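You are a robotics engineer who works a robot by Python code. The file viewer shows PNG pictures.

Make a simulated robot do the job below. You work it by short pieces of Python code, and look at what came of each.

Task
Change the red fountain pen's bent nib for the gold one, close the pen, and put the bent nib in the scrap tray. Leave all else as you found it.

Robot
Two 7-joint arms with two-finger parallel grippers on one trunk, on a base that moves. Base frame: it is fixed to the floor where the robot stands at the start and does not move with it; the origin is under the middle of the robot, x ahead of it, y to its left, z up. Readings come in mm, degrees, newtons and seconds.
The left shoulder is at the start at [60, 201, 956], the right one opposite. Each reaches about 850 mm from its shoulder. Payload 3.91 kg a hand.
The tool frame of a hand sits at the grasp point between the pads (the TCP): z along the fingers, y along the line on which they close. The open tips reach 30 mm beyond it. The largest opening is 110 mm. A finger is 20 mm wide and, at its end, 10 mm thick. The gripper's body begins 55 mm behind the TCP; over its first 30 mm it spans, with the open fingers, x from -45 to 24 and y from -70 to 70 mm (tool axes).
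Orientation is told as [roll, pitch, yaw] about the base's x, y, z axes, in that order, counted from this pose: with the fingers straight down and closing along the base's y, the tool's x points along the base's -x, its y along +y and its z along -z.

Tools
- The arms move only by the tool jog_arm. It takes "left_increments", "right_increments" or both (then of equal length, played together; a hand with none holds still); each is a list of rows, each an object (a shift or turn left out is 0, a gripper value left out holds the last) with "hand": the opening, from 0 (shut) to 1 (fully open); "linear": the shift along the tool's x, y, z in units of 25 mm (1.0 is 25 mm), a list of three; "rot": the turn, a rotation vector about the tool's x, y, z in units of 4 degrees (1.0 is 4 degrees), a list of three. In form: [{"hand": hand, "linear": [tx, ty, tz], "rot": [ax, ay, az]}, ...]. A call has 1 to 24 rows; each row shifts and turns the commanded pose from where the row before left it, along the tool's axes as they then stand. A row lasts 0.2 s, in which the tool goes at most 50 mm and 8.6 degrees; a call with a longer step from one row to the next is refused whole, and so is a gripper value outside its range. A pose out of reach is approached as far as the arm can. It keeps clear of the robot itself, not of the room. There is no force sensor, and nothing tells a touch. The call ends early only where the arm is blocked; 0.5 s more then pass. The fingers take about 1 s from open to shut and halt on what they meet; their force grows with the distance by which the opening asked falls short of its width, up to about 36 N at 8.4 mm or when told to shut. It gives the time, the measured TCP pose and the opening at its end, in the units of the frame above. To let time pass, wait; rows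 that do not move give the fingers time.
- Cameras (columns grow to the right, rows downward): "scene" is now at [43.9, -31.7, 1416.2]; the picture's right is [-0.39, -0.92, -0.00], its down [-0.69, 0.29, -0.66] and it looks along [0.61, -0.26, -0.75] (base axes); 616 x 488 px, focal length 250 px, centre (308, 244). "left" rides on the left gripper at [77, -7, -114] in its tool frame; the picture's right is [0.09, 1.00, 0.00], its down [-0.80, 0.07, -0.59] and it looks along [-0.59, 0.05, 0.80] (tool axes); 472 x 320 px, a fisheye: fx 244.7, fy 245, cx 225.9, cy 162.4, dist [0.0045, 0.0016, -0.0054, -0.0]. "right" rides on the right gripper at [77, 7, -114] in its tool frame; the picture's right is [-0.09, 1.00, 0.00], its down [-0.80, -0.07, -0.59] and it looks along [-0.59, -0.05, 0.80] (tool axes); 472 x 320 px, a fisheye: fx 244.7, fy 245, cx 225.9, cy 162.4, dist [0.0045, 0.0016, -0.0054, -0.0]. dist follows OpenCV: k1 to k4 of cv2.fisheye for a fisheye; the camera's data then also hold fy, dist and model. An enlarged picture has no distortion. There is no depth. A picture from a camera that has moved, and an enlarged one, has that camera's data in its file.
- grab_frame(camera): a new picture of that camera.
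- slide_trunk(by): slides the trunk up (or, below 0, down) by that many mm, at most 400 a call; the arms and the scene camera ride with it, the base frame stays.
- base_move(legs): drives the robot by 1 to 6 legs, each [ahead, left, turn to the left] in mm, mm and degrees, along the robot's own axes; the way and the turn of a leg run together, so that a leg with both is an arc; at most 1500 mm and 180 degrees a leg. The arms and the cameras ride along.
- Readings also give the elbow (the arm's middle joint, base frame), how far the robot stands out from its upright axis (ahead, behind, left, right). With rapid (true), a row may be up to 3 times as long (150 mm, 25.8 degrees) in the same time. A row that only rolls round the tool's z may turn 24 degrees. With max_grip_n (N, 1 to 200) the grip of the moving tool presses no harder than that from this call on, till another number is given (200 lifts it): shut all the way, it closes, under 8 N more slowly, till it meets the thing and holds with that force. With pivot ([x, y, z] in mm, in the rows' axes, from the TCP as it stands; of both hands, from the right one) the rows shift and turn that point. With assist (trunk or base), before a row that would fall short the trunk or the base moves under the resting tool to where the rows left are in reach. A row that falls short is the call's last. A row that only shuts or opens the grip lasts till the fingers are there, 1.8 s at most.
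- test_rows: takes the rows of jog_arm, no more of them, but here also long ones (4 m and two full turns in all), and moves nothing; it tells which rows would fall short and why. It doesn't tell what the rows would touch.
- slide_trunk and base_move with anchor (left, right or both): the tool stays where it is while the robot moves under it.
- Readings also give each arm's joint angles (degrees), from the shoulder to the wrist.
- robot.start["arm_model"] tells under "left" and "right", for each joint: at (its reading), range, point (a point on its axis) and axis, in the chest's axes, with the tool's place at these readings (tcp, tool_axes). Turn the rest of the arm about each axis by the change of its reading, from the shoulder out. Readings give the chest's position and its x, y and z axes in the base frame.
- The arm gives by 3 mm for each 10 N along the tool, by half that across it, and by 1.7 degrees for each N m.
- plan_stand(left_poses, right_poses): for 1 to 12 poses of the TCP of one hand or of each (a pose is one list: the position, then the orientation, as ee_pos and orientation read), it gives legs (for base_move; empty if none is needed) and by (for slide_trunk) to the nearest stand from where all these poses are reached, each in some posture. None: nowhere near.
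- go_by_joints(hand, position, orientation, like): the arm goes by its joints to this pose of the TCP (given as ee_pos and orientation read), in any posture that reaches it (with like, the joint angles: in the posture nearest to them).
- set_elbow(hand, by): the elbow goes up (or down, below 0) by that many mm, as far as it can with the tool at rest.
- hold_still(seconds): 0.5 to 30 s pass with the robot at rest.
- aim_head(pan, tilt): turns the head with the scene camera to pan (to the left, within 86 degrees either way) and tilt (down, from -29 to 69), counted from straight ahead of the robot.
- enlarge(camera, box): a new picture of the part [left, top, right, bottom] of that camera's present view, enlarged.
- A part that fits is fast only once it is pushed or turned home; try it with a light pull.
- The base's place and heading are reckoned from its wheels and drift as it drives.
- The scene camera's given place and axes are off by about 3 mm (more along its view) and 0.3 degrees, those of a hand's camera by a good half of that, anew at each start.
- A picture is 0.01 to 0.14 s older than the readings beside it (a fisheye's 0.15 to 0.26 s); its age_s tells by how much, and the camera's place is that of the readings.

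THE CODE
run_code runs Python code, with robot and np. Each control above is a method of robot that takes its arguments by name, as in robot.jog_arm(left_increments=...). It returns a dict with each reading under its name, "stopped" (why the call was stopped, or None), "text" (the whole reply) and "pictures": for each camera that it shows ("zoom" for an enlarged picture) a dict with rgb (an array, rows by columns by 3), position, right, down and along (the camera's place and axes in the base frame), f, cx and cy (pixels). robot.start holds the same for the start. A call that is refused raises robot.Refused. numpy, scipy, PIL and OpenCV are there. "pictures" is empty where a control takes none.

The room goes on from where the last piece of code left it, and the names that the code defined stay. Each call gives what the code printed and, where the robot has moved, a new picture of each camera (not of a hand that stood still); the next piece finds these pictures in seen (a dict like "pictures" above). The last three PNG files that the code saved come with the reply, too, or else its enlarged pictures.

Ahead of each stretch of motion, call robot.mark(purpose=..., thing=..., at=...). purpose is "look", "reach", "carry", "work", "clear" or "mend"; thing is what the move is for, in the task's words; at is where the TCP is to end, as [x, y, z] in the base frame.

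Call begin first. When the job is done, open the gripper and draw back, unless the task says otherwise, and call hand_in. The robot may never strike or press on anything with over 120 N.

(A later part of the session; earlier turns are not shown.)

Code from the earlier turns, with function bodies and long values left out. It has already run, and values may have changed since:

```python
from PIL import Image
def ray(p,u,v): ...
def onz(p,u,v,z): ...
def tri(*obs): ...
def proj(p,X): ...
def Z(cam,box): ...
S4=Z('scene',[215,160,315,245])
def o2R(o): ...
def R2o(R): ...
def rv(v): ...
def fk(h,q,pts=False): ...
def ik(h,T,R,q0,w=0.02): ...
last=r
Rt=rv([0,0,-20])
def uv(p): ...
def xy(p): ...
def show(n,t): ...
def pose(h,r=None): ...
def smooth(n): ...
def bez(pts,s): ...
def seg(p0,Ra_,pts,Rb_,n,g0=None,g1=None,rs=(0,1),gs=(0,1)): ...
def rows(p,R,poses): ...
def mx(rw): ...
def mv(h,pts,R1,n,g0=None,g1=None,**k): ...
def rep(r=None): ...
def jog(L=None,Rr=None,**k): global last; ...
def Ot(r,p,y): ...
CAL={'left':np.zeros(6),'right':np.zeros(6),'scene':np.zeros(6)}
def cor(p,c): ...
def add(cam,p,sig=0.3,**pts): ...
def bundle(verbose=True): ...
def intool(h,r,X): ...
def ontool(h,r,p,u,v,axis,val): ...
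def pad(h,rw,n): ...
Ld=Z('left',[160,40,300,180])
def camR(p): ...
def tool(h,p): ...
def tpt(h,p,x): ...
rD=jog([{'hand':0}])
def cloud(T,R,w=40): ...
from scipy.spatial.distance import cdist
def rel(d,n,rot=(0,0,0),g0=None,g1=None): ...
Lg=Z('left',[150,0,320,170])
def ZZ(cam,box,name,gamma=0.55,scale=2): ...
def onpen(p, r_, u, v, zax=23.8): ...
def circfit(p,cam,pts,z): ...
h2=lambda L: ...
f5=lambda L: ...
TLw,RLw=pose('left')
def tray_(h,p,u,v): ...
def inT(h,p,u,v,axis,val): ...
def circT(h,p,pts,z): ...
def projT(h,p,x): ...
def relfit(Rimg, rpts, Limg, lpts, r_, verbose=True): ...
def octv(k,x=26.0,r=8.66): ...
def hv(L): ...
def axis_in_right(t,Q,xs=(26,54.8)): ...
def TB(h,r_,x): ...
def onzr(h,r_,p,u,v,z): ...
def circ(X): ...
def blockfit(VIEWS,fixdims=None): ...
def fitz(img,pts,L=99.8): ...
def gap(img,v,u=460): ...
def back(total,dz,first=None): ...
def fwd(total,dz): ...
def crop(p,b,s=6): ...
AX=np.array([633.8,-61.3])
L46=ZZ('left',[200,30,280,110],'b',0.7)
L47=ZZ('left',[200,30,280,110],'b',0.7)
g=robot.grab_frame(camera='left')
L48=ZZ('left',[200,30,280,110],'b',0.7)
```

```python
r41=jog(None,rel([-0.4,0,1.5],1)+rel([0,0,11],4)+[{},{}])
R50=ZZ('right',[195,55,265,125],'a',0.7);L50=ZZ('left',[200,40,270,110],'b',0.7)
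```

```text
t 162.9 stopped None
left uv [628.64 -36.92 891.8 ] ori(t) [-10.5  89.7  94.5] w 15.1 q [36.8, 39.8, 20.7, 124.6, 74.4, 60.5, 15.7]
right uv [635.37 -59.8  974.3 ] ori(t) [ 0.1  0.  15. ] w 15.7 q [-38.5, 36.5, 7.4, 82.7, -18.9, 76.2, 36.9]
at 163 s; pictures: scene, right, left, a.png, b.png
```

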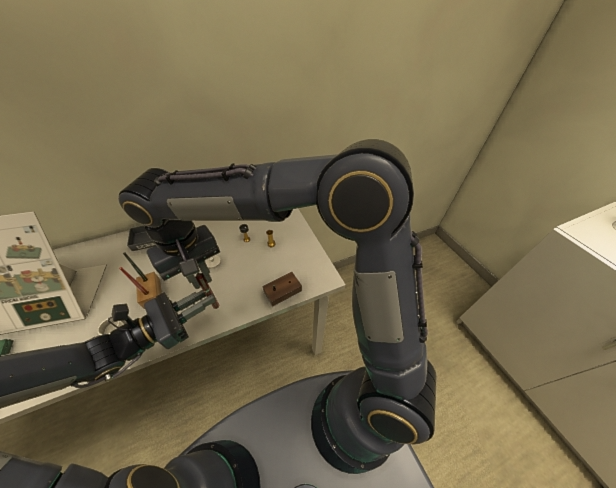

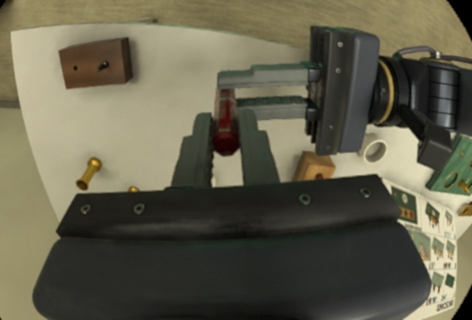

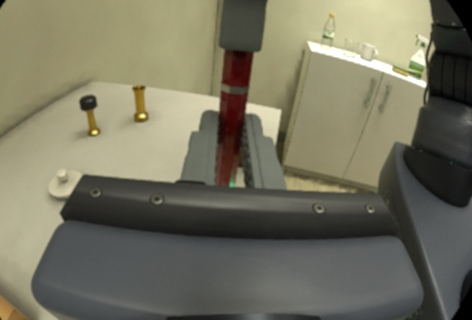

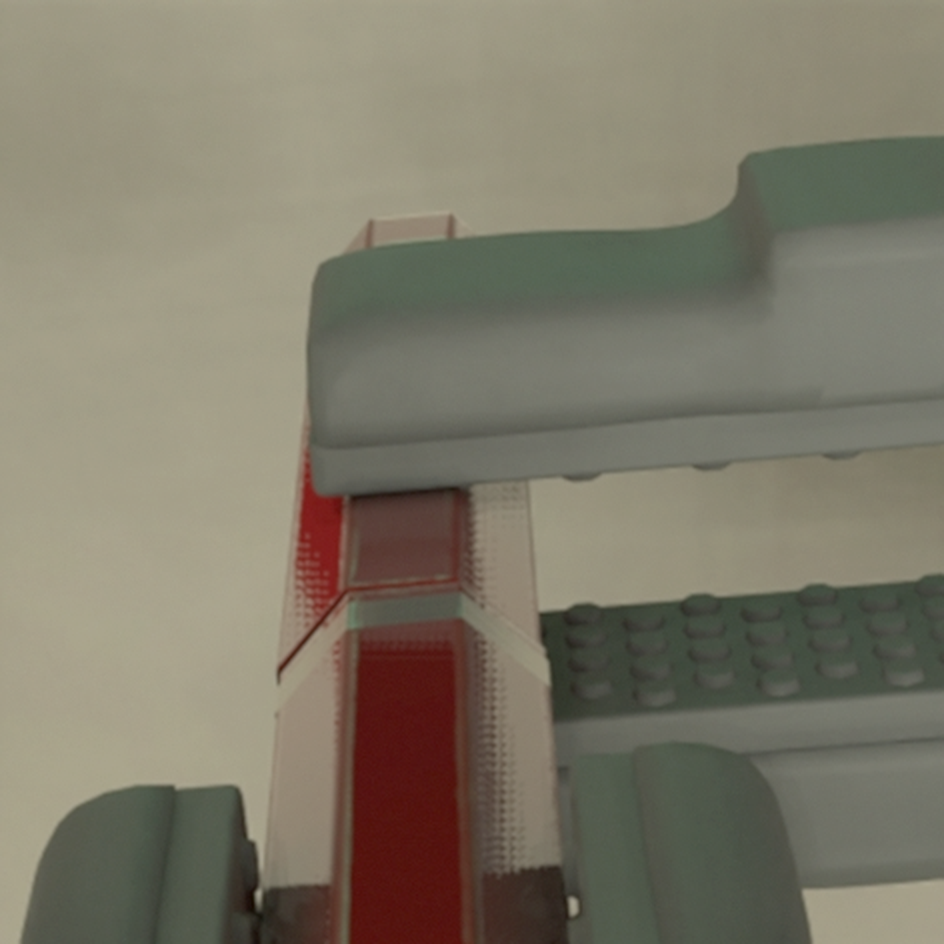

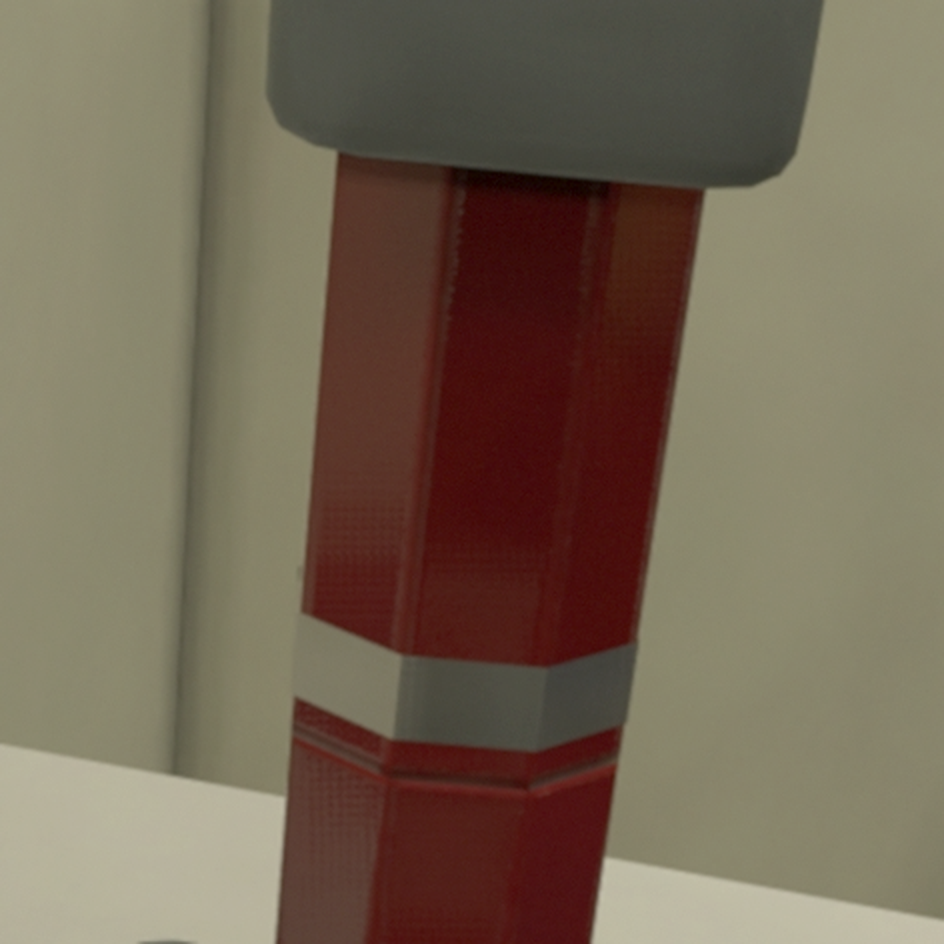

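```python
La1=Z('left',[150,0,320,170])
r42=jog(None,rel([0,0,-7.3],2)+[{},{}])
La2=Z('left',[150,0,320,170]);L51=ZZ('left',[200,40,270,110],'a',0.7)
b_=(180,255,280,325)
Image.fromarray(np.hstack([crop(x,b_,4) for x in (Lg,La1,La2)])).save('b.png')
```

```text
t 163.8 stopped None
left uv [628.02 -37.57 893.3 ] ori(t) [-156.2   89.7  -51.3] w 15.1 q [36.9, 39.7, 20.9, 124.7, 74.5, 60.9, 15.7]
right uv [634.61 -59.75 977.8 ] ori(t) [-0.1  0.1 15.1] w 15.7 q [-38.7, 36.4, 7.4, 82.3, -18.8, 76.9, 36.9]
at 164 s; pictures: scene, right, left, a.png, b.png
```

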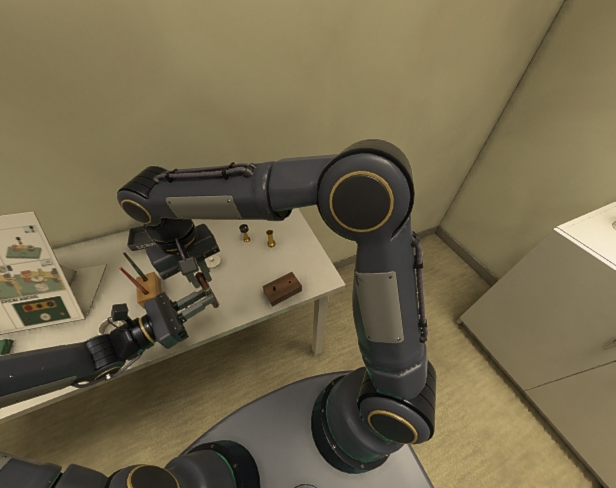

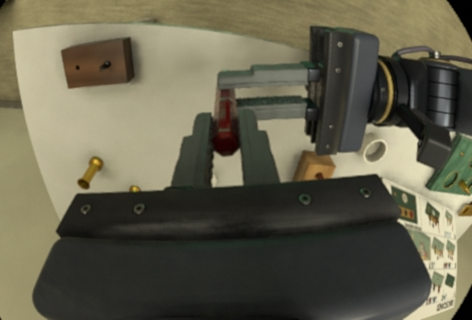

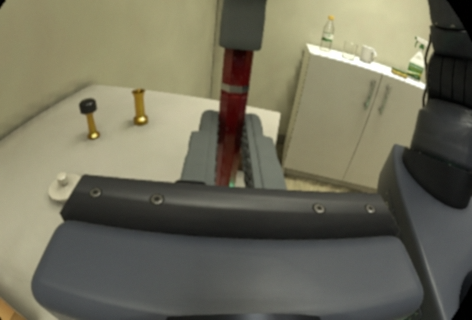

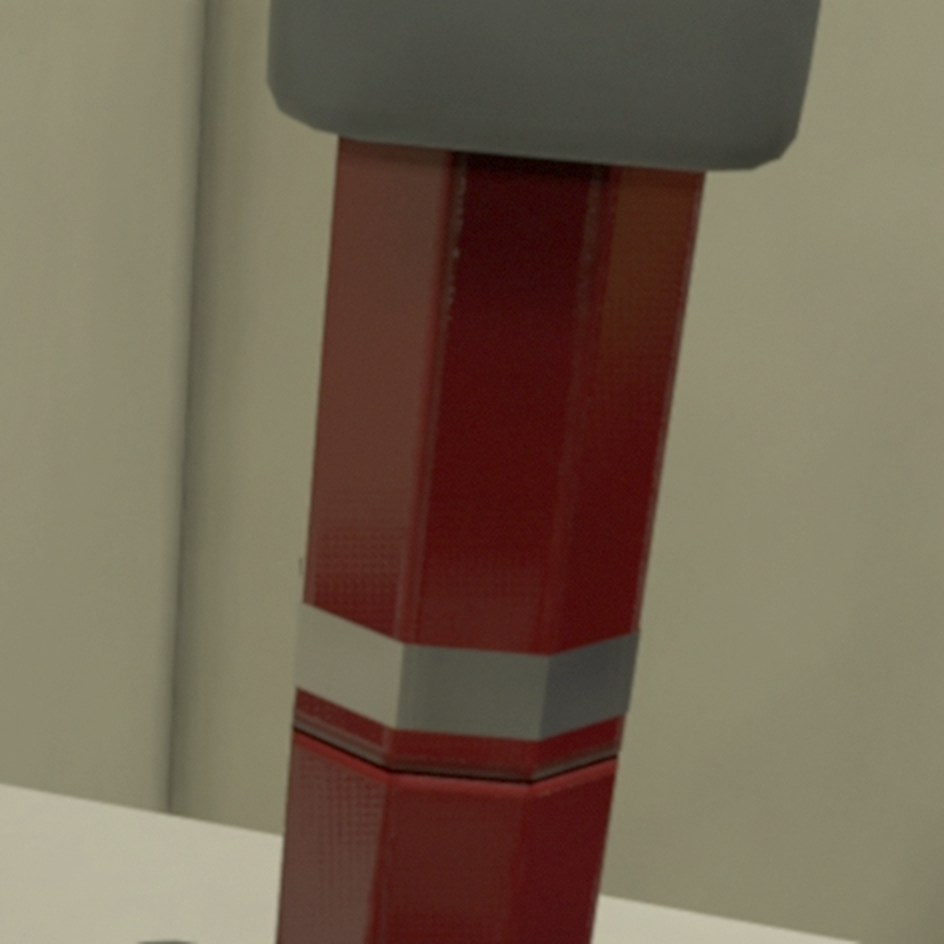

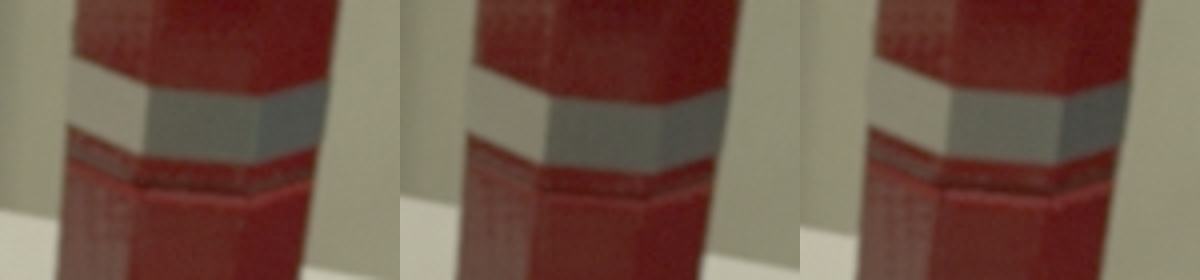

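```python
robot.mark(purpose='clear',thing='pen cap',at=[float(x) for x in pose('right')[0]+[0,0,42]])
jog(None,[{'linear':[0,0,0.8/25]},{'hand':32/110}]+rel([0,0,-42],3))
L52=Z('left',[150,0,320,170])
p,R=pose('right');BP=np.array([650.6,-215.6])
Rp=seg(p,R,[xy([638,-110,1035]),xy([650,-217,1010]),xy([*BP,920]),xy([*BP,860])],Ot(0,0,15),12,32,24)+[(xy([*BP,z]),Ot(0,0,15),None) for z in (846,835,829,828,828)]
Rr=rows(p,R,Rp);print(mx(Rr))
Lc3=np.r_[cloud(TLw,RLw,16),[TLw+RLw@[x,0,24] for x in range(-58,84,3)]]
print([int(cdist(Lc3,cloud(b_[0],b_[1],30)).min()) for b_ in Rp])
robot.mark(purpose='reach',thing='bent nib',at=[float(x) for x in xy([*BP,820.5])])
r43=jog(None,Rr)
R53=ZZ('right',[195,75,265,145],'a',0.7);R54=ZZ('right',[100,55,290,175],'c',0.7)
Image.fromarray(np.hstack([crop(x,(180,255,280,325),4) for x in (Lg,L52)])).save('b.png')
```

```text
t 165.7 stopped None
left uv [627.81 -37.86 893.  ] ori(t) [-135.8   89.7  -30.7] w 15.1 q [36.8, 39.8, 20.9, 124.7, 74.5, 60.7, 15.7]
right uv [ 635.93  -59.59 1021.  ] ori(t) [ 0.   0.1 15.1] w 31.9 q [-39.8, 35.4, 7.8, 76.1, -18.1, 84.1, 36.0]
(np.float64(28.0), np.float64(0.0))
[23, 18, 28, 49, 72, 81, 75, 74, 78, 80, 79, 75, 72, 71, 72, 72, 72]
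t 169.2 stopped None
left uv [627.82 -38.18 893.1 ] ori(t) [-121.8   89.8  -16.7] w 15.1 q [36.8, 39.7, 20.9, 124.7, 74.5, 60.7, 15.7]
right uv [ 650.02 -216.11  825.4 ] ori(t) [-0.1  0.  15.1] w 24.8 q [-20.3, 34.1, -0.8, 108.0, -25.4, 47.6, 23.3]
at 169 s; pictures: scene, right, left, a.png, c.png, b.png
```

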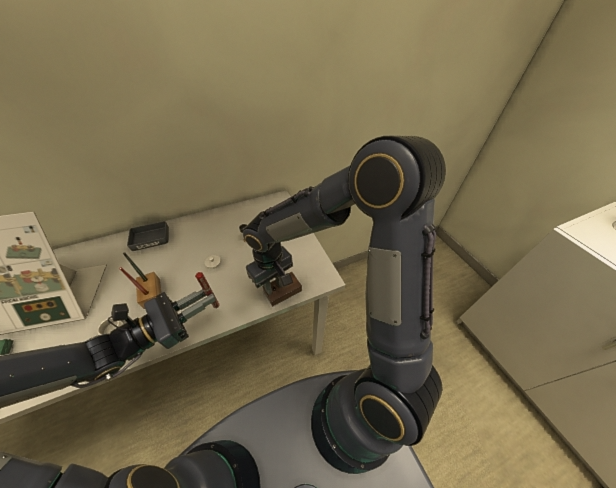

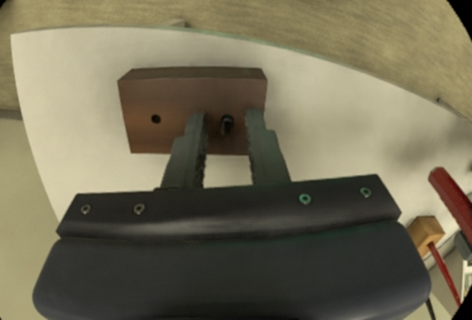

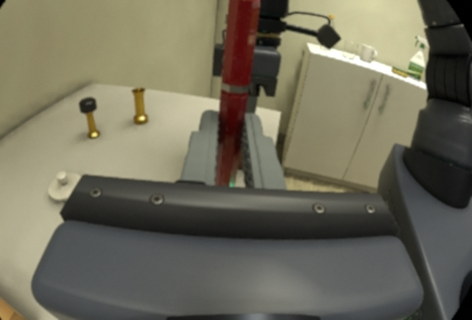

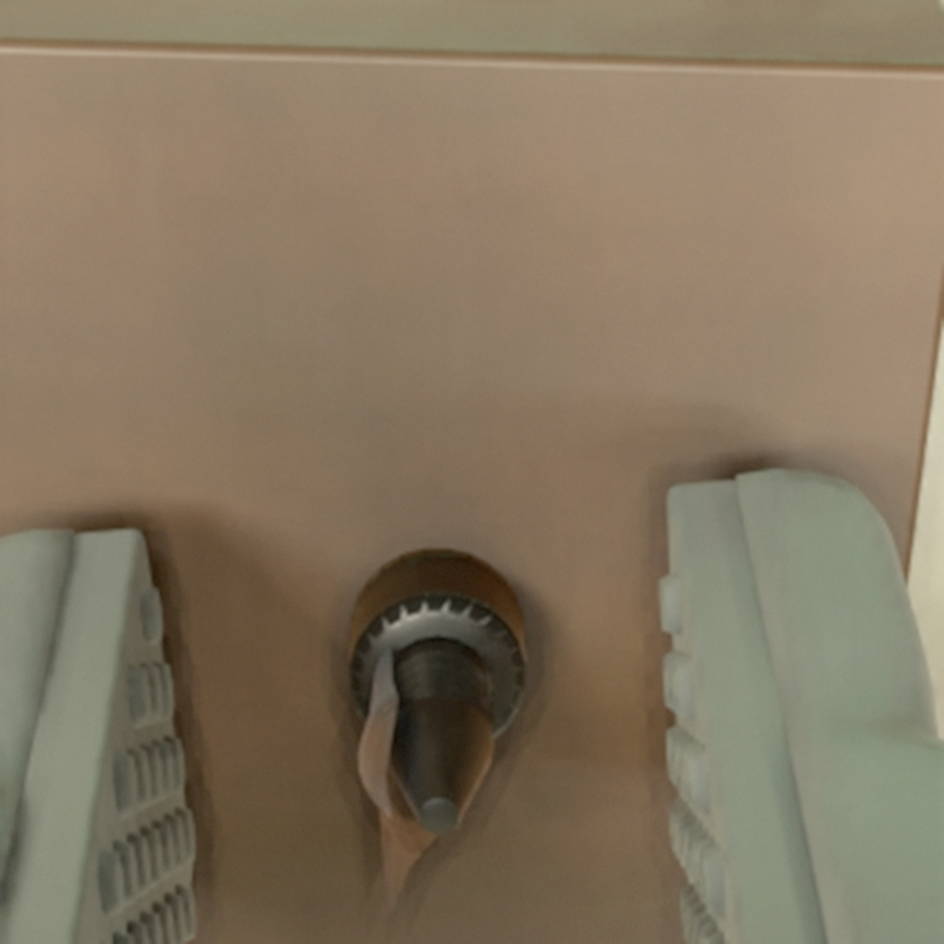

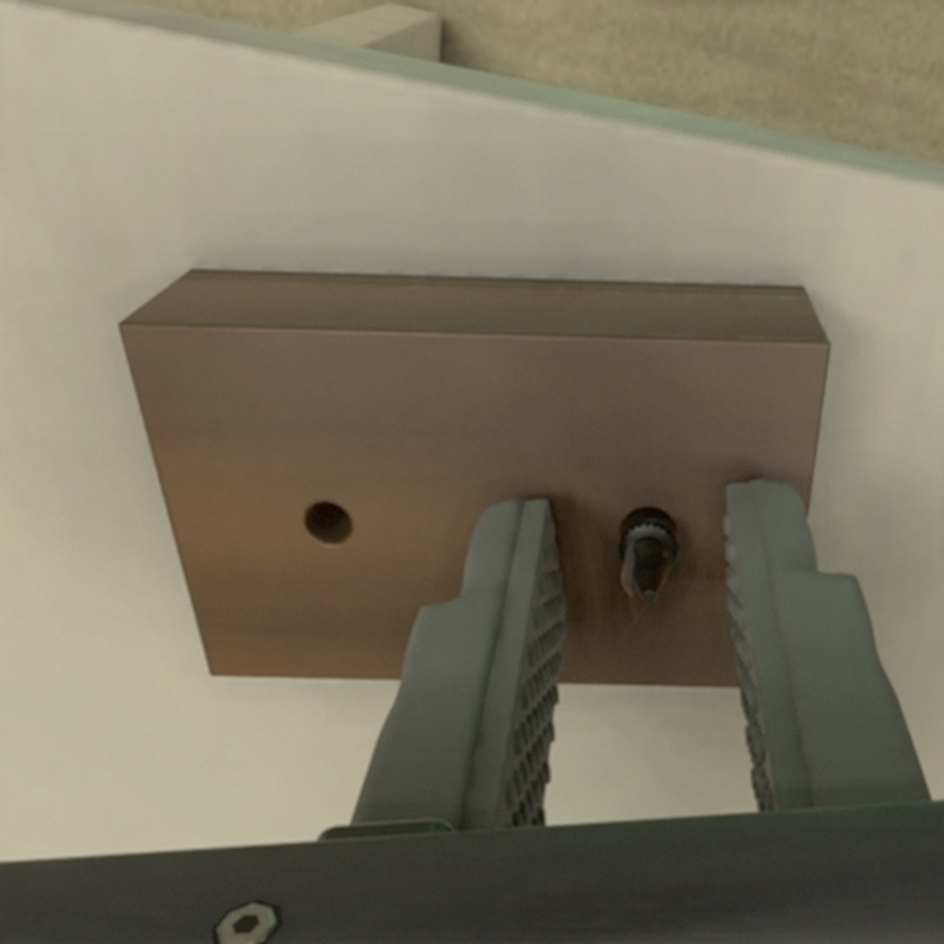

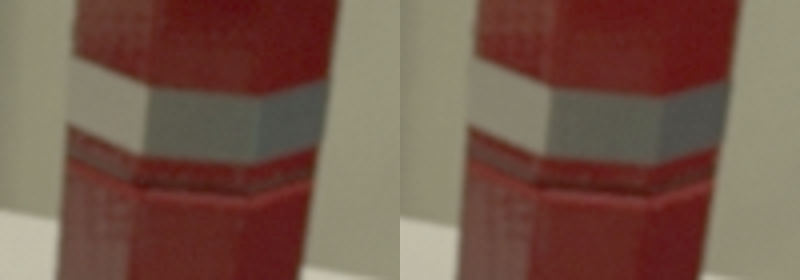

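```python
zb=fitz(R54,h2([(119,323),(830,345)]),99.3);print(zb)
c=circT('right',R53,h2([(348,675),(369,623),(437,593),(502,620),(527,672),(510,722),(360,715)]),zb-6.3);print(c)
St=ZZ('scene',[100,205,200,320],'a',0.7)
```

```text
37.79001727521378
(array([-0.64,  0.85]), np.float64(9.29), 0.03)
at 169 s; pictures: a.png
```

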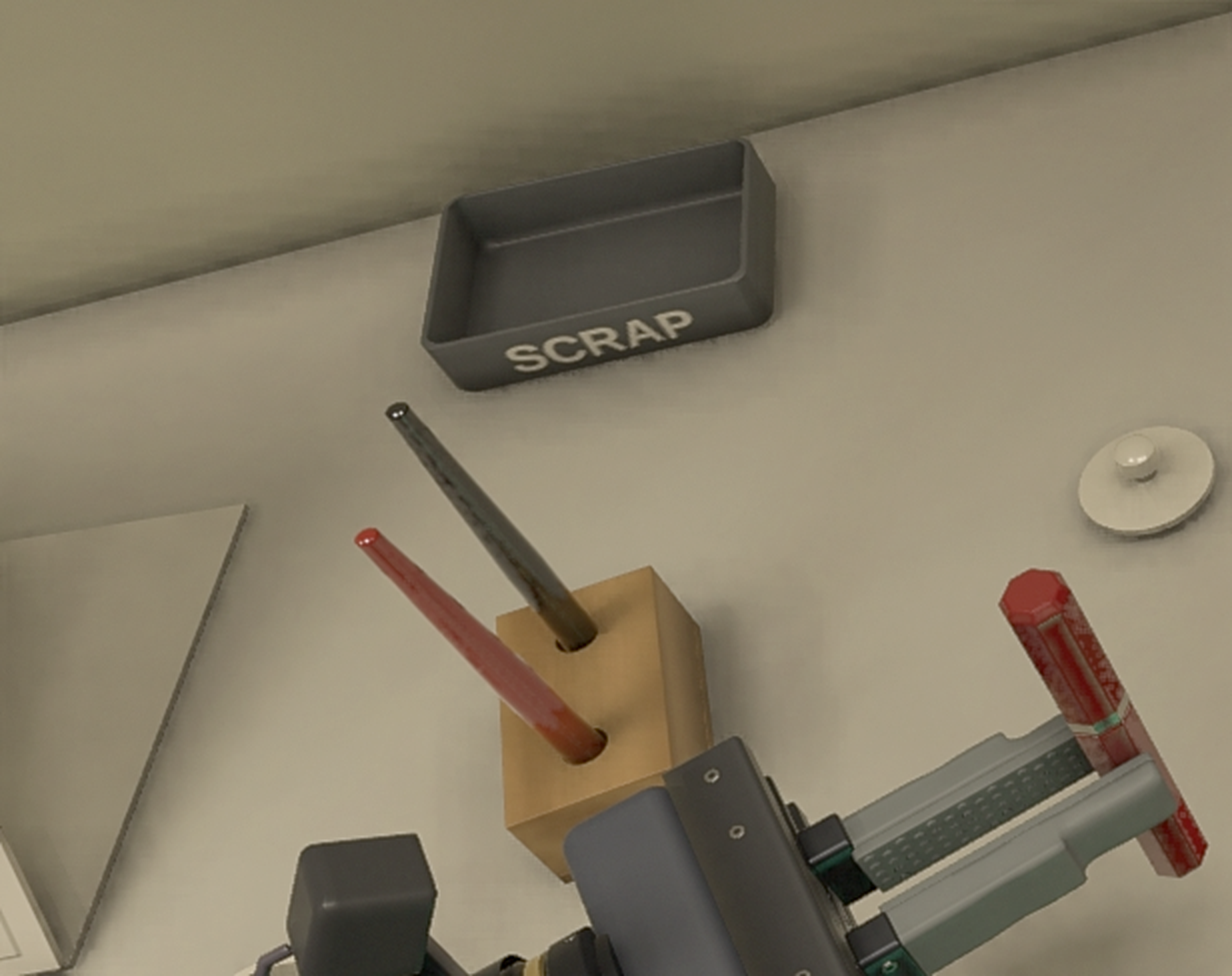

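```python
r44=jog(None,rel([0.0,0.85,5.6],2,g0=24,g1=16)+[{},{'hand':0},{}],max_grip_n=20)
R55=ZZ('right',[195,75,265,145],'a',0.7)
st=cor(St,CAL['scene']);s4=cor(S4,CAL['scene'])
for n,(u,v) in dict(bfl=(465,391),bfr=(770,323)).items(): print(n,uv(onz(st,u/2,v/2,759)))
for z in (785,790,795):
    print(z,[uv(onz(st,u/2,v/2,z))[:2] for u,v in [(421,345),(745,280),(750,138),(447,200)]])
for n,a_,b_ in [('red',(366,536),(241,123)),('black',(397,410),(257,77)),('tray fl',(421,345),(217,99)),('tray br',(750,138),(382,39))]:
    t=tri((st,a_[0]/2,a_[1]/2),(s4,*b_));print(n,uv(t[0]),t[1])
print('back edge',uv(onz(st,0,325/2,759)),uv(onz(st,1230/2,12/2,759)),'sheet foot',uv(onz(st,246/2,505/2,759)),uv(onz(st,70/2,968/2,759)))
print(last['robot x, y, heading'],last['chest position'],last['stands out'])
```

```text
t 170.7 stopped None
left uv [627.72 -38.21 893.1 ] ori(t) [-119.1   89.9  -14.3] w 15.1 q [36.8, 39.8, 20.9, 124.7, 74.5, 60.7, 15.7]
right uv [ 650.52 -214.87  820.3 ] ori(t) [ 0.   0.  15.1] w 7.7 q [-20.2, 34.8, -0.9, 108.1, -25.5, 46.8, 23.4]
bfl [1000.77  181.26  759.  ]
bfr [991.86  66.83 759.  ]
785 [array([1004.37,  184.63]), array([991.88,  66.11]), array([1079.08,   60.16]), array([1088.35,  178.15])]
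790 [array([998.58, 181.95]), array([986.18,  64.38]), array([1072.7 ,   58.47]), array([1081.89,  175.53])]
795 [array([992.78, 179.28]), array([980.48,  62.64]), array([1066.31,   56.78]), array([1075.43,  172.91])]
red [783.54 129.25 911.53] [0.73, 0.73]
black [833.64 123.95 910.39] [0.72, 0.72]
tray fl [1018.4   191.14  773.02] [0.11, 0.11]
tray br [1093.02   64.26  774.87] [0.79, 0.79]
back edge [1113.72  357.97  759.  ] [1115.83 -144.41  759.  ] sheet foot [971.12 256.57 759.  ] [783.12 291.76 759.  ]
[176.2, -197.9, -20.1] [174.6, -195.7, 956.4] [478.0, 287.0, 491.0, 298.0]
at 171 s; pictures: scene, right, a.png
```

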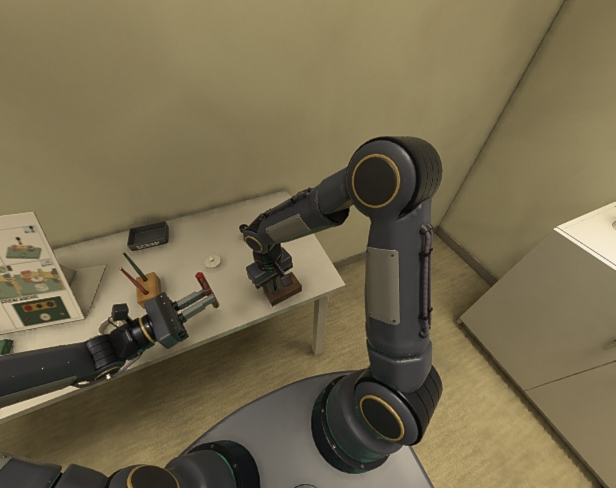

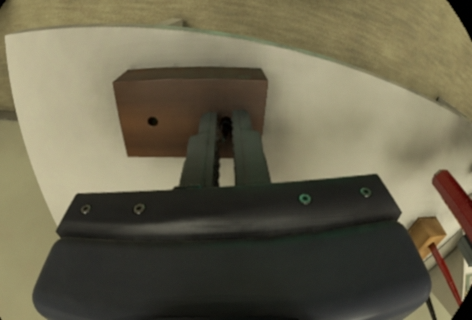

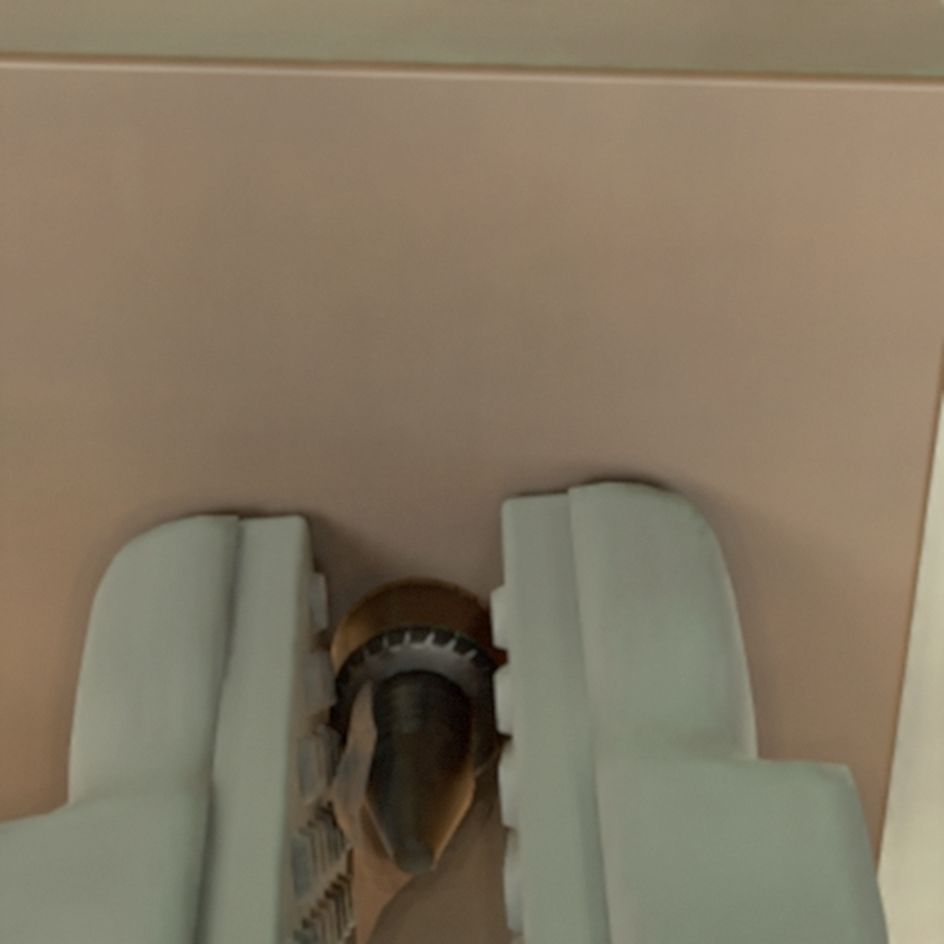

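```python
p2,R2=pose('right')
Rp=[(p2+[0,0,z],R2,None) for z in (3,9,17,29)]+seg(p2+[0,0,29],R2,[xy([660,-225,930]),xy([770,-215,960])],Ot(0,0,20),8)
Rp+=[Rp[-1]]*(24-len(Rp))
p,R=pose('left');Tp,Rpl=pose('left',rD)
Lp=[(p,R,None)]*5+seg(p,R,[p,Tp+[0,0,70],Tp+[0,0,9]],Ot(0,0,87),19,rs=(0,0.92))
L=rows(p,R,Lp);Rr=rows(p2,R2,Rp);print(mx(L),mx(Rr))
print([int(cdist(np.r_[cloud(a_[0],a_[1],16),[a_[0]+a_[1]@[83,0,23]]],cloud(b_[0],b_[1],9)).min()) for a_,b_ in zip(Lp,Rp)])
print([int(min((a_[0]+a_[1]@[-58,0,32])[2],(a_[0]+a_[1]@[83,0,32])[2],cloud(a_[0],a_[1],16)[:,2].min())) for a_ in Lp])
print(robot.test_rows(left_increments=L,right_increments=Rr)['text'])
```

```text
(np.float64(8.3), np.float64(6.5)) (np.float64(26.7), np.float64(0.8))
[72, 72, 71, 72, 77, 84, 85, 79, 79, 89, 104, 119, 124, 121, 103, 87, 76, 69, 59, 58, 66, 76, 81, 86]
[835, 835, 835, 835, 835, 833, 831, 828, 826, 823, 820, 816, 813, 809, 806, 803, 799, 796, 792, 789, 786, 781, 775, 769]
every row is in reach
at 171 s; pictures: scene
```

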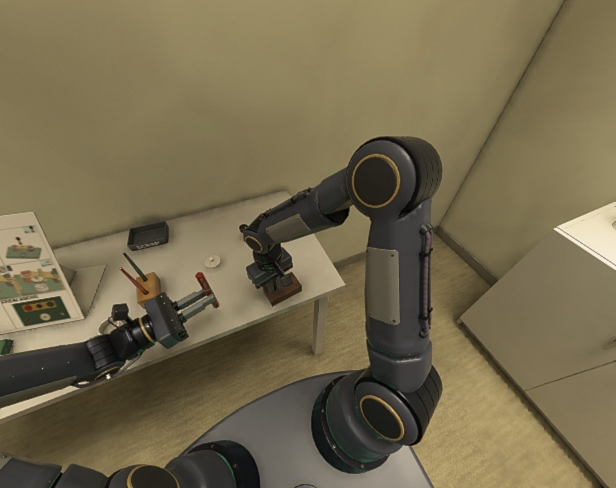

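```python
robot.mark(purpose='carry',thing='red fountain pen',at=[float(x) for x in Tp])
r45=jog(L,Rr)
R56=ZZ('right',[195,75,265,145],'a',0.7);L56=Z('left',[160,40,300,180])
```

```text
t 176.6 stopped None
left uv [654.13 -52.86 802.4 ] ori(t) [-0.1  0.  87.3] w 15.1 q [-37.3, 40.9, -21.1, 107.0, -8.0, 41.2, 113.8]
right uv [ 771.02 -216.13  961.1 ] ori(t) [ 0.1  0.1 19.7] w 7.7 q [-18.7, 39.5, 2.4, 69.3, -20.6, 79.2, 6.3]
at 177 s; pictures: scene, right, left, a.png
```

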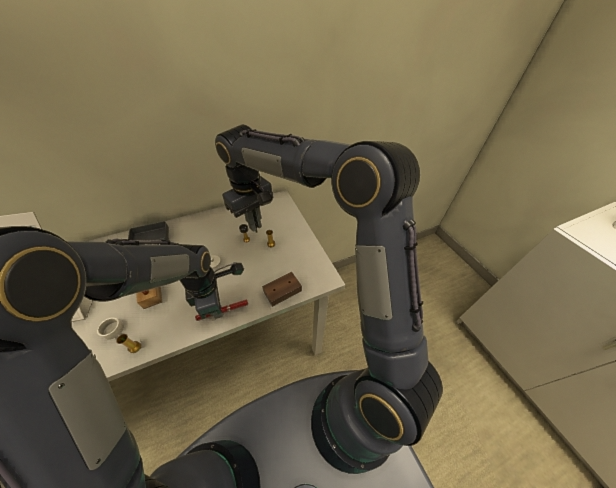

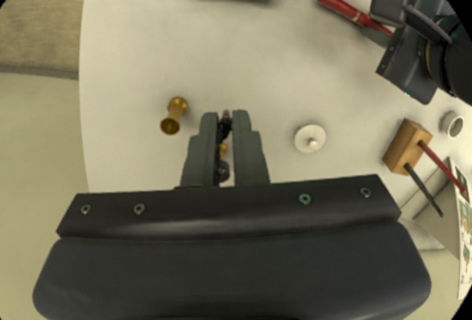

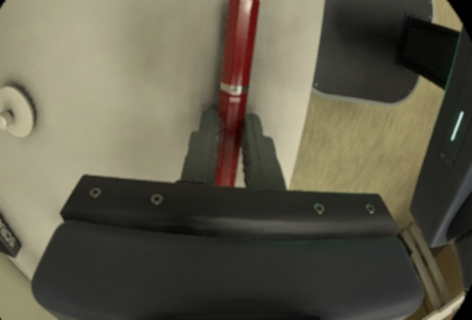

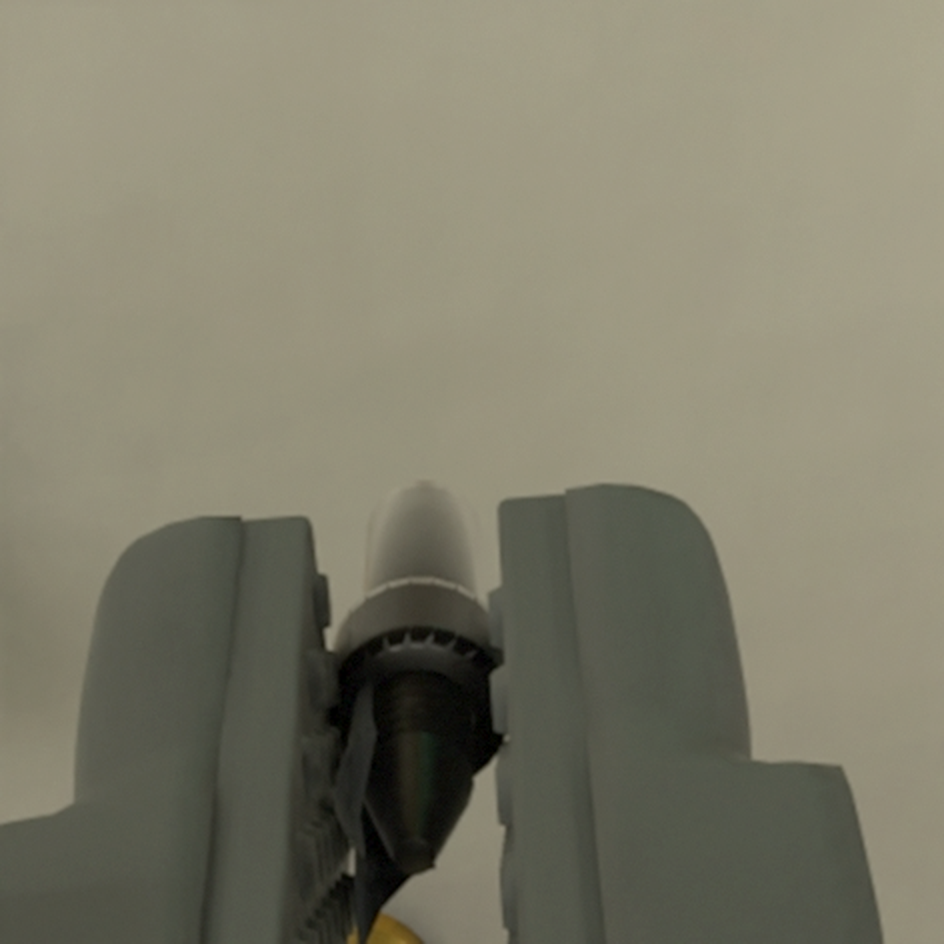

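```python
p,R=pose('left')
L=rows(p,R,seg(p,R,[Tp+[0,0,3],Tp-[0,0,0.6]],Ot(0,0,87),3))+[{},{},{'hand':34/110},{},{}]
r46=jog(L)
L57=Z('left',[160,40,300,180])
Image.fromarray(np.hstack([Ld['rgb'],L57['rgb']])).save('b.png')
```

```text
t 178.7 stopped None
left uv [652.57 -54.71 792.4 ] ori(t) [ 0.   0.  86.8] w 33.9 q [-36.9, 42.3, -20.8, 107.2, -7.9, 39.7, 113.5]
right uv [ 770.96 -216.26  961.1 ] ori(t) [ 0.1  0.1 19.7] w 7.7 q [-18.7, 39.4, 2.4, 69.3, -20.6, 79.2, 6.3]
at 179 s; pictures: scene, left, b.png
```

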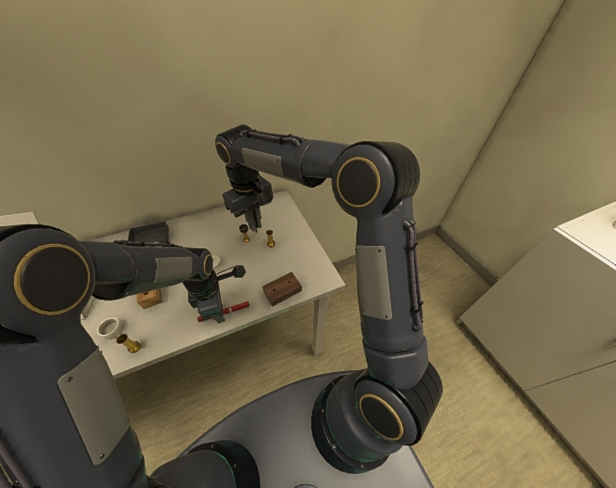

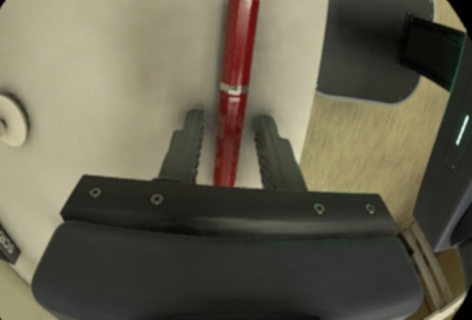

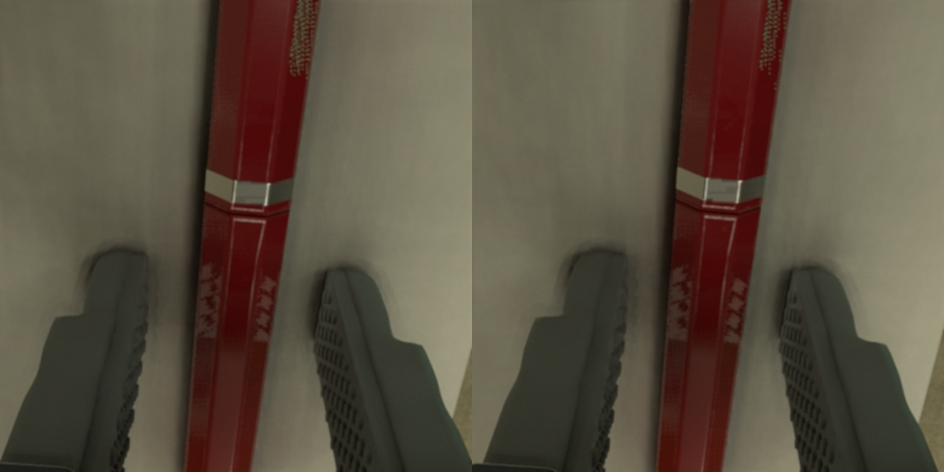

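```python
p,R=pose('left')
L=rows(p,R,[(p+[0,0,10],R,None)]+seg(p+[0,0,10],R,[p+[0,0,110],xy([530,5,960])],R,8,34,110,gs=(0.15,1)))
print(mx(L),robot.test_rows(left_increments=L)['text'])
robot.mark(purpose='clear',thing='red fountain pen',at=[float(x) for x in xy([530,5,960])])
jog(L)
# check the reach from the planned stand
ch2=np.array([350,60,956.]);q=np.array(last['right_joint angles'])
Rtray=rv([0,0,20])@o2R([0,-30,0]);print(Rtray)
Tt=np.array([1040,122,766.])-Rtray@[0,0,48]
q,e=ik('right',Tt-ch2,Rtray,q);print(Tt,q,e,[x+ch2 for x in fk('right',q,True)[2][3:6]])
```

```text
(np.float64(34.4), np.float64(0.0)) every row is in reach
t 181.0 stopped None
left uv [528.83   4.86 960.3 ] ori(t) [ 0.2  0.3 86.8] w 110.0 q [-52.8, 2.3, -23.2, 120.0, -17.5, 69.0, 124.1]
right uv [ 771.21 -216.06  961.  ] ori(t) [ 0.1  0.1 19.7] w 7.7 q [-18.7, 39.6, 2.4, 69.2, -20.6, 79.3, 6.2]
[[-0.81 -0.34  0.47]
 [-0.3   0.94  0.17]
 [-0.5   0.   -0.87]]
[1017.45  113.79  807.57] [-24.83  65.59  -4.09  61.71 -27.62  32.88  19.65] 0.012078647308156356 [array([ 687.75,  -66.86, 1132.33]), array([ 762.44,  -20.26, 1085.25]), array([921.22,  78.75, 985.16])]
at 181 s; pictures: scene, left
```

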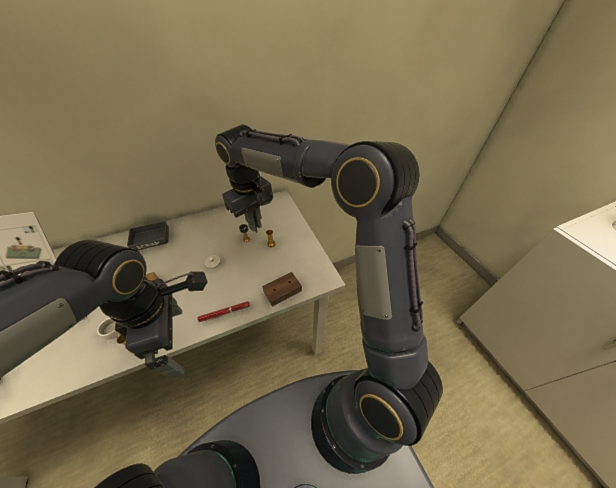

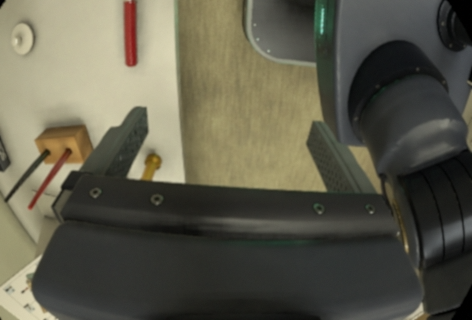

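```python
robot.mark(purpose='carry',thing='bent nib',at=[float(x) for x in xy(Tt)])
last=robot.base_move(legs=[[117,186,0]]);rep();print(last['robot x, y, heading'],uv([*last['robot x, y, heading'][:2],0]))
r47=last
```

```text
t 182.8 stopped None
left uv [648.11 196.41 958.9 ] ori(t) [ 0.2  0.  86.9] w 110.0 q [-52.8, 2.2, -23.2, 120.1, -17.5, 69.1, 124.3]
right uv [890.17 -25.69 962.3 ] ori(t) [ 0.1  0.  19.8] w 7.7 q [-18.7, 39.4, 2.4, 69.4, -20.6, 79.2, 6.3]
[347.5, -60.1, -19.8] [347.1   62.38   0.  ]
at 183 s; pictures: scene, right, left
```

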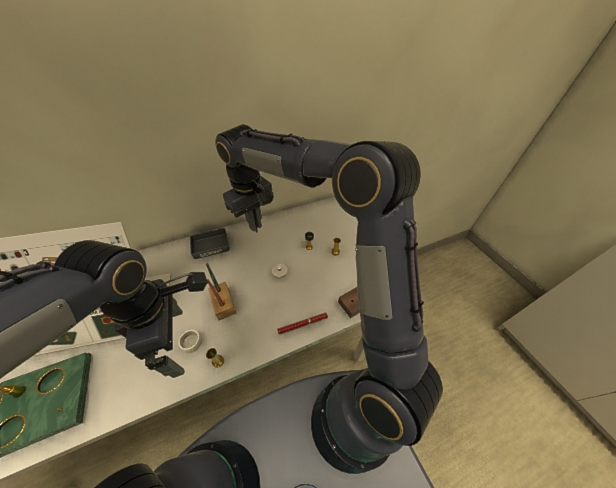

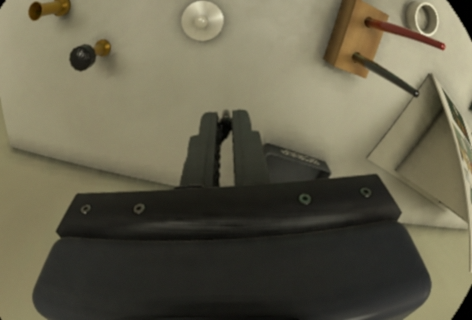

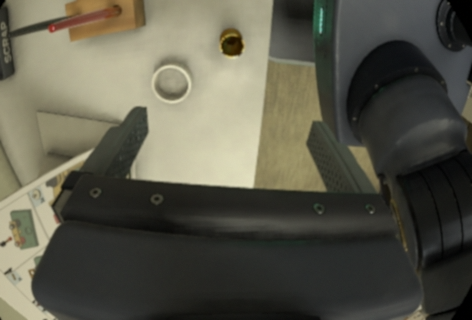

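```python
S60=ZZ('scene',[170,215,260,320],'a',0.7);R60=ZZ('right',[255,125,345,195],'b',0.7);R61=Z('right',[320,0,460,110])
Image.fromarray(R61['rgb']).save('c.png')
```

```text
at 183 s; pictures: a.png, b.png, c.png
```

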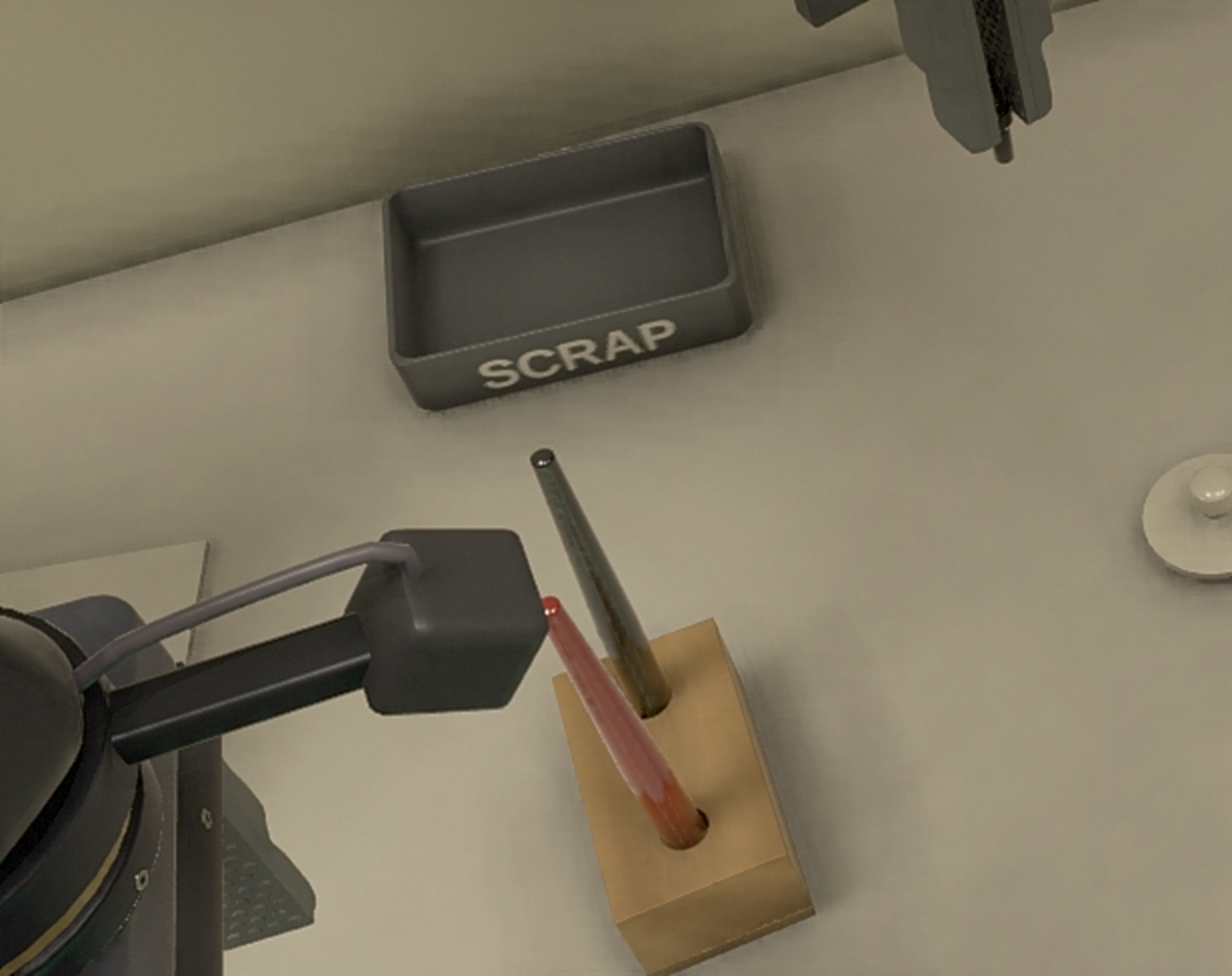

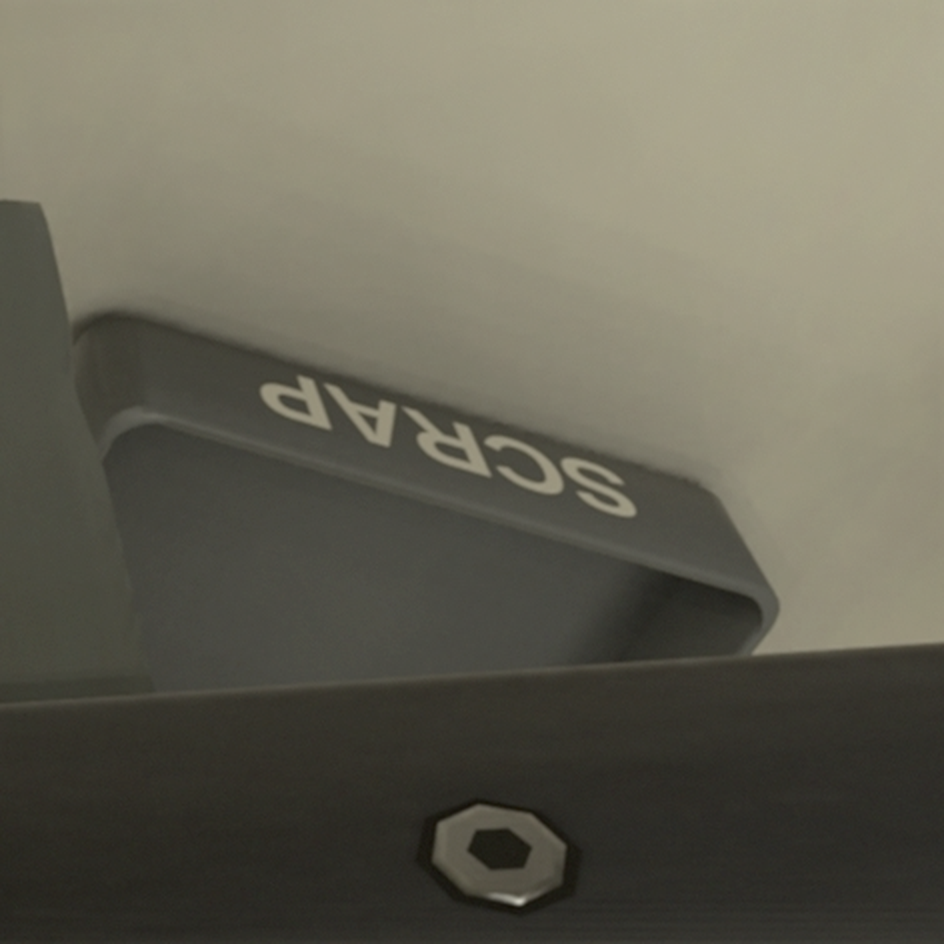

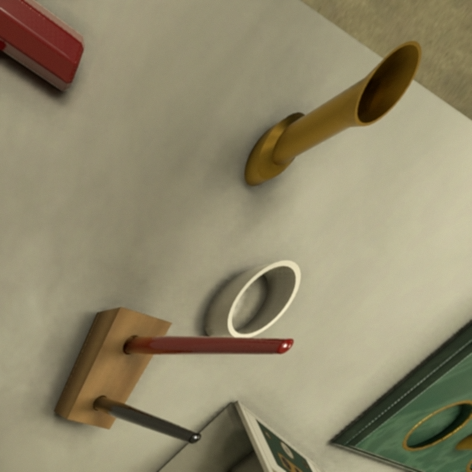

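```python
s=cor(S60,CAL['scene']);rr=cor(R60,CAL['right']);r61=cor(R61,CAL['right'])
print('bottom R',[uv(onz(rr,u/2,v/2,759.5)) for u,v in [(100,314),(715,492)]])
print('bottom S',[uv(onz(s,u/2,v/2,759.5)) for u,v in [(750,328),(424,408)]])
for a_,b_ in [((733,283),(125,410)),((393,359),(775,595))]:
    t=tri((s,a_[0]/2,a_[1]/2),(rr,b_[0]/2,b_[1]/2));print('rim',uv(t[0]),t[1])
for z in (787,790):
    C=np.array([uv(onz(s,u/2,v/2,z)) for u,v in [(393,359),(733,283),(708,122),(384,197)]]);print(z,C[:,:2].ravel(),C.mean(0))
    print([uv(onz(rr,u/2,v/2,z)) for u,v in [(125,410),(775,595)]])
for a_,b_ in [((550,604),(287,344)),((542,458),(196,437))]:
    t=tri((s,a_[0]/2,a_[1]/2),(r61,*b_));print('pen top',uv(t[0]),t[1])
```

```text
bottom R [array([992.81,  64.53, 759.5 ]), array([999.66, 179.48, 759.5 ])]
bottom S [array([995.12,  67.04, 759.5 ]), array([1003.12,  181.84,  759.5 ])]
rim [995.69  66.77 783.39] [0.86, 0.86]
rim [1002.58  182.39  785.97] [1.9, 1.9]
787 [1004.04  183.17  993.19   67.11 1078.3    59.99 1085.49  177.95] [1040.26  122.06  787.  ]
[array([992.67,  64.69, 787.  ]), array([999.91, 179.84, 787.  ])]
790 [1001.12  182.46  990.32   66.96 1075.02   59.87 1082.19  177.27] [1037.16  121.64  790.  ]
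[array([990.83,  63.54, 790.  ]), array([997.99, 177.48, 790.  ])]
pen top [773.49 122.2  921.21] [2.04, 2.04]
pen top [821.98 117.88 920.05] [1.84, 1.84]
at 183 s; pictures: none, as the robot has not moved
```

```python
RT=Rt@Rtray
END=xy([1051,122,766.]);TT=END-RT@[0.3,0,48.3]
p,R=pose('right')
Rp=seg(p,R,[xy([985,70,950]),TT+[0,0,70],TT+[0,0,28]],RT,12,rs=(0,0.9))
Rp+=[Rp[-1]]*2
Rr=rows(p,R,Rp);print(mx(Rr))
pens=np.array([xy([u,v,z]) for u,v in [(778,125),(828,121)] for z in range(800,925,10)])
print([int(cdist(pens,cloud(b_[0],b_[1],9)).min()) for b_ in Rp])
print([int(max(uv(x)[0] for x in cloud(b_[0],b_[1],9))) for b_ in Rp])
tr=robot.test_rows(right_increments=Rr)['text'];print(tr)
if 'every row is in reach' in tr:
    robot.mark(purpose='carry',thing='bent nib',at=[float(x) for x in TT])
    r48=jog(None,Rr)
    R62=Z('right',[110,10,350,190]);S62=ZZ('scene',[170,205,260,290],'a',0.7);Image.fromarray(R62['rgb']).save('b.png')
```

```text
(np.float64(29.5), np.float64(3.5))
[120, 111, 105, 103, 106, 87, 71, 63, 58, 52, 51, 52, 52, 52]
[970, 986, 1003, 1019, 1034, 1046, 1055, 1060, 1063, 1063, 1064, 1064, 1064, 1064]
every row is in reach
t 185.7 stopped None
left uv [648.27 197.43 960.1 ] ori(t) [ 0.3  0.1 86.9] w 110.0 q [-52.8, 2.2, -23.2, 120.1, -17.5, 69.2, 124.3]
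right uv [1029.69  116.39  834.7 ] ori(t) [ -0.1 -30.   19.9] w 7.7 q [-24.0, 63.9, -2.1, 58.8, -27.9, 37.4, 18.0]
at 186 s; pictures: scene, right, a.png, b.png
```

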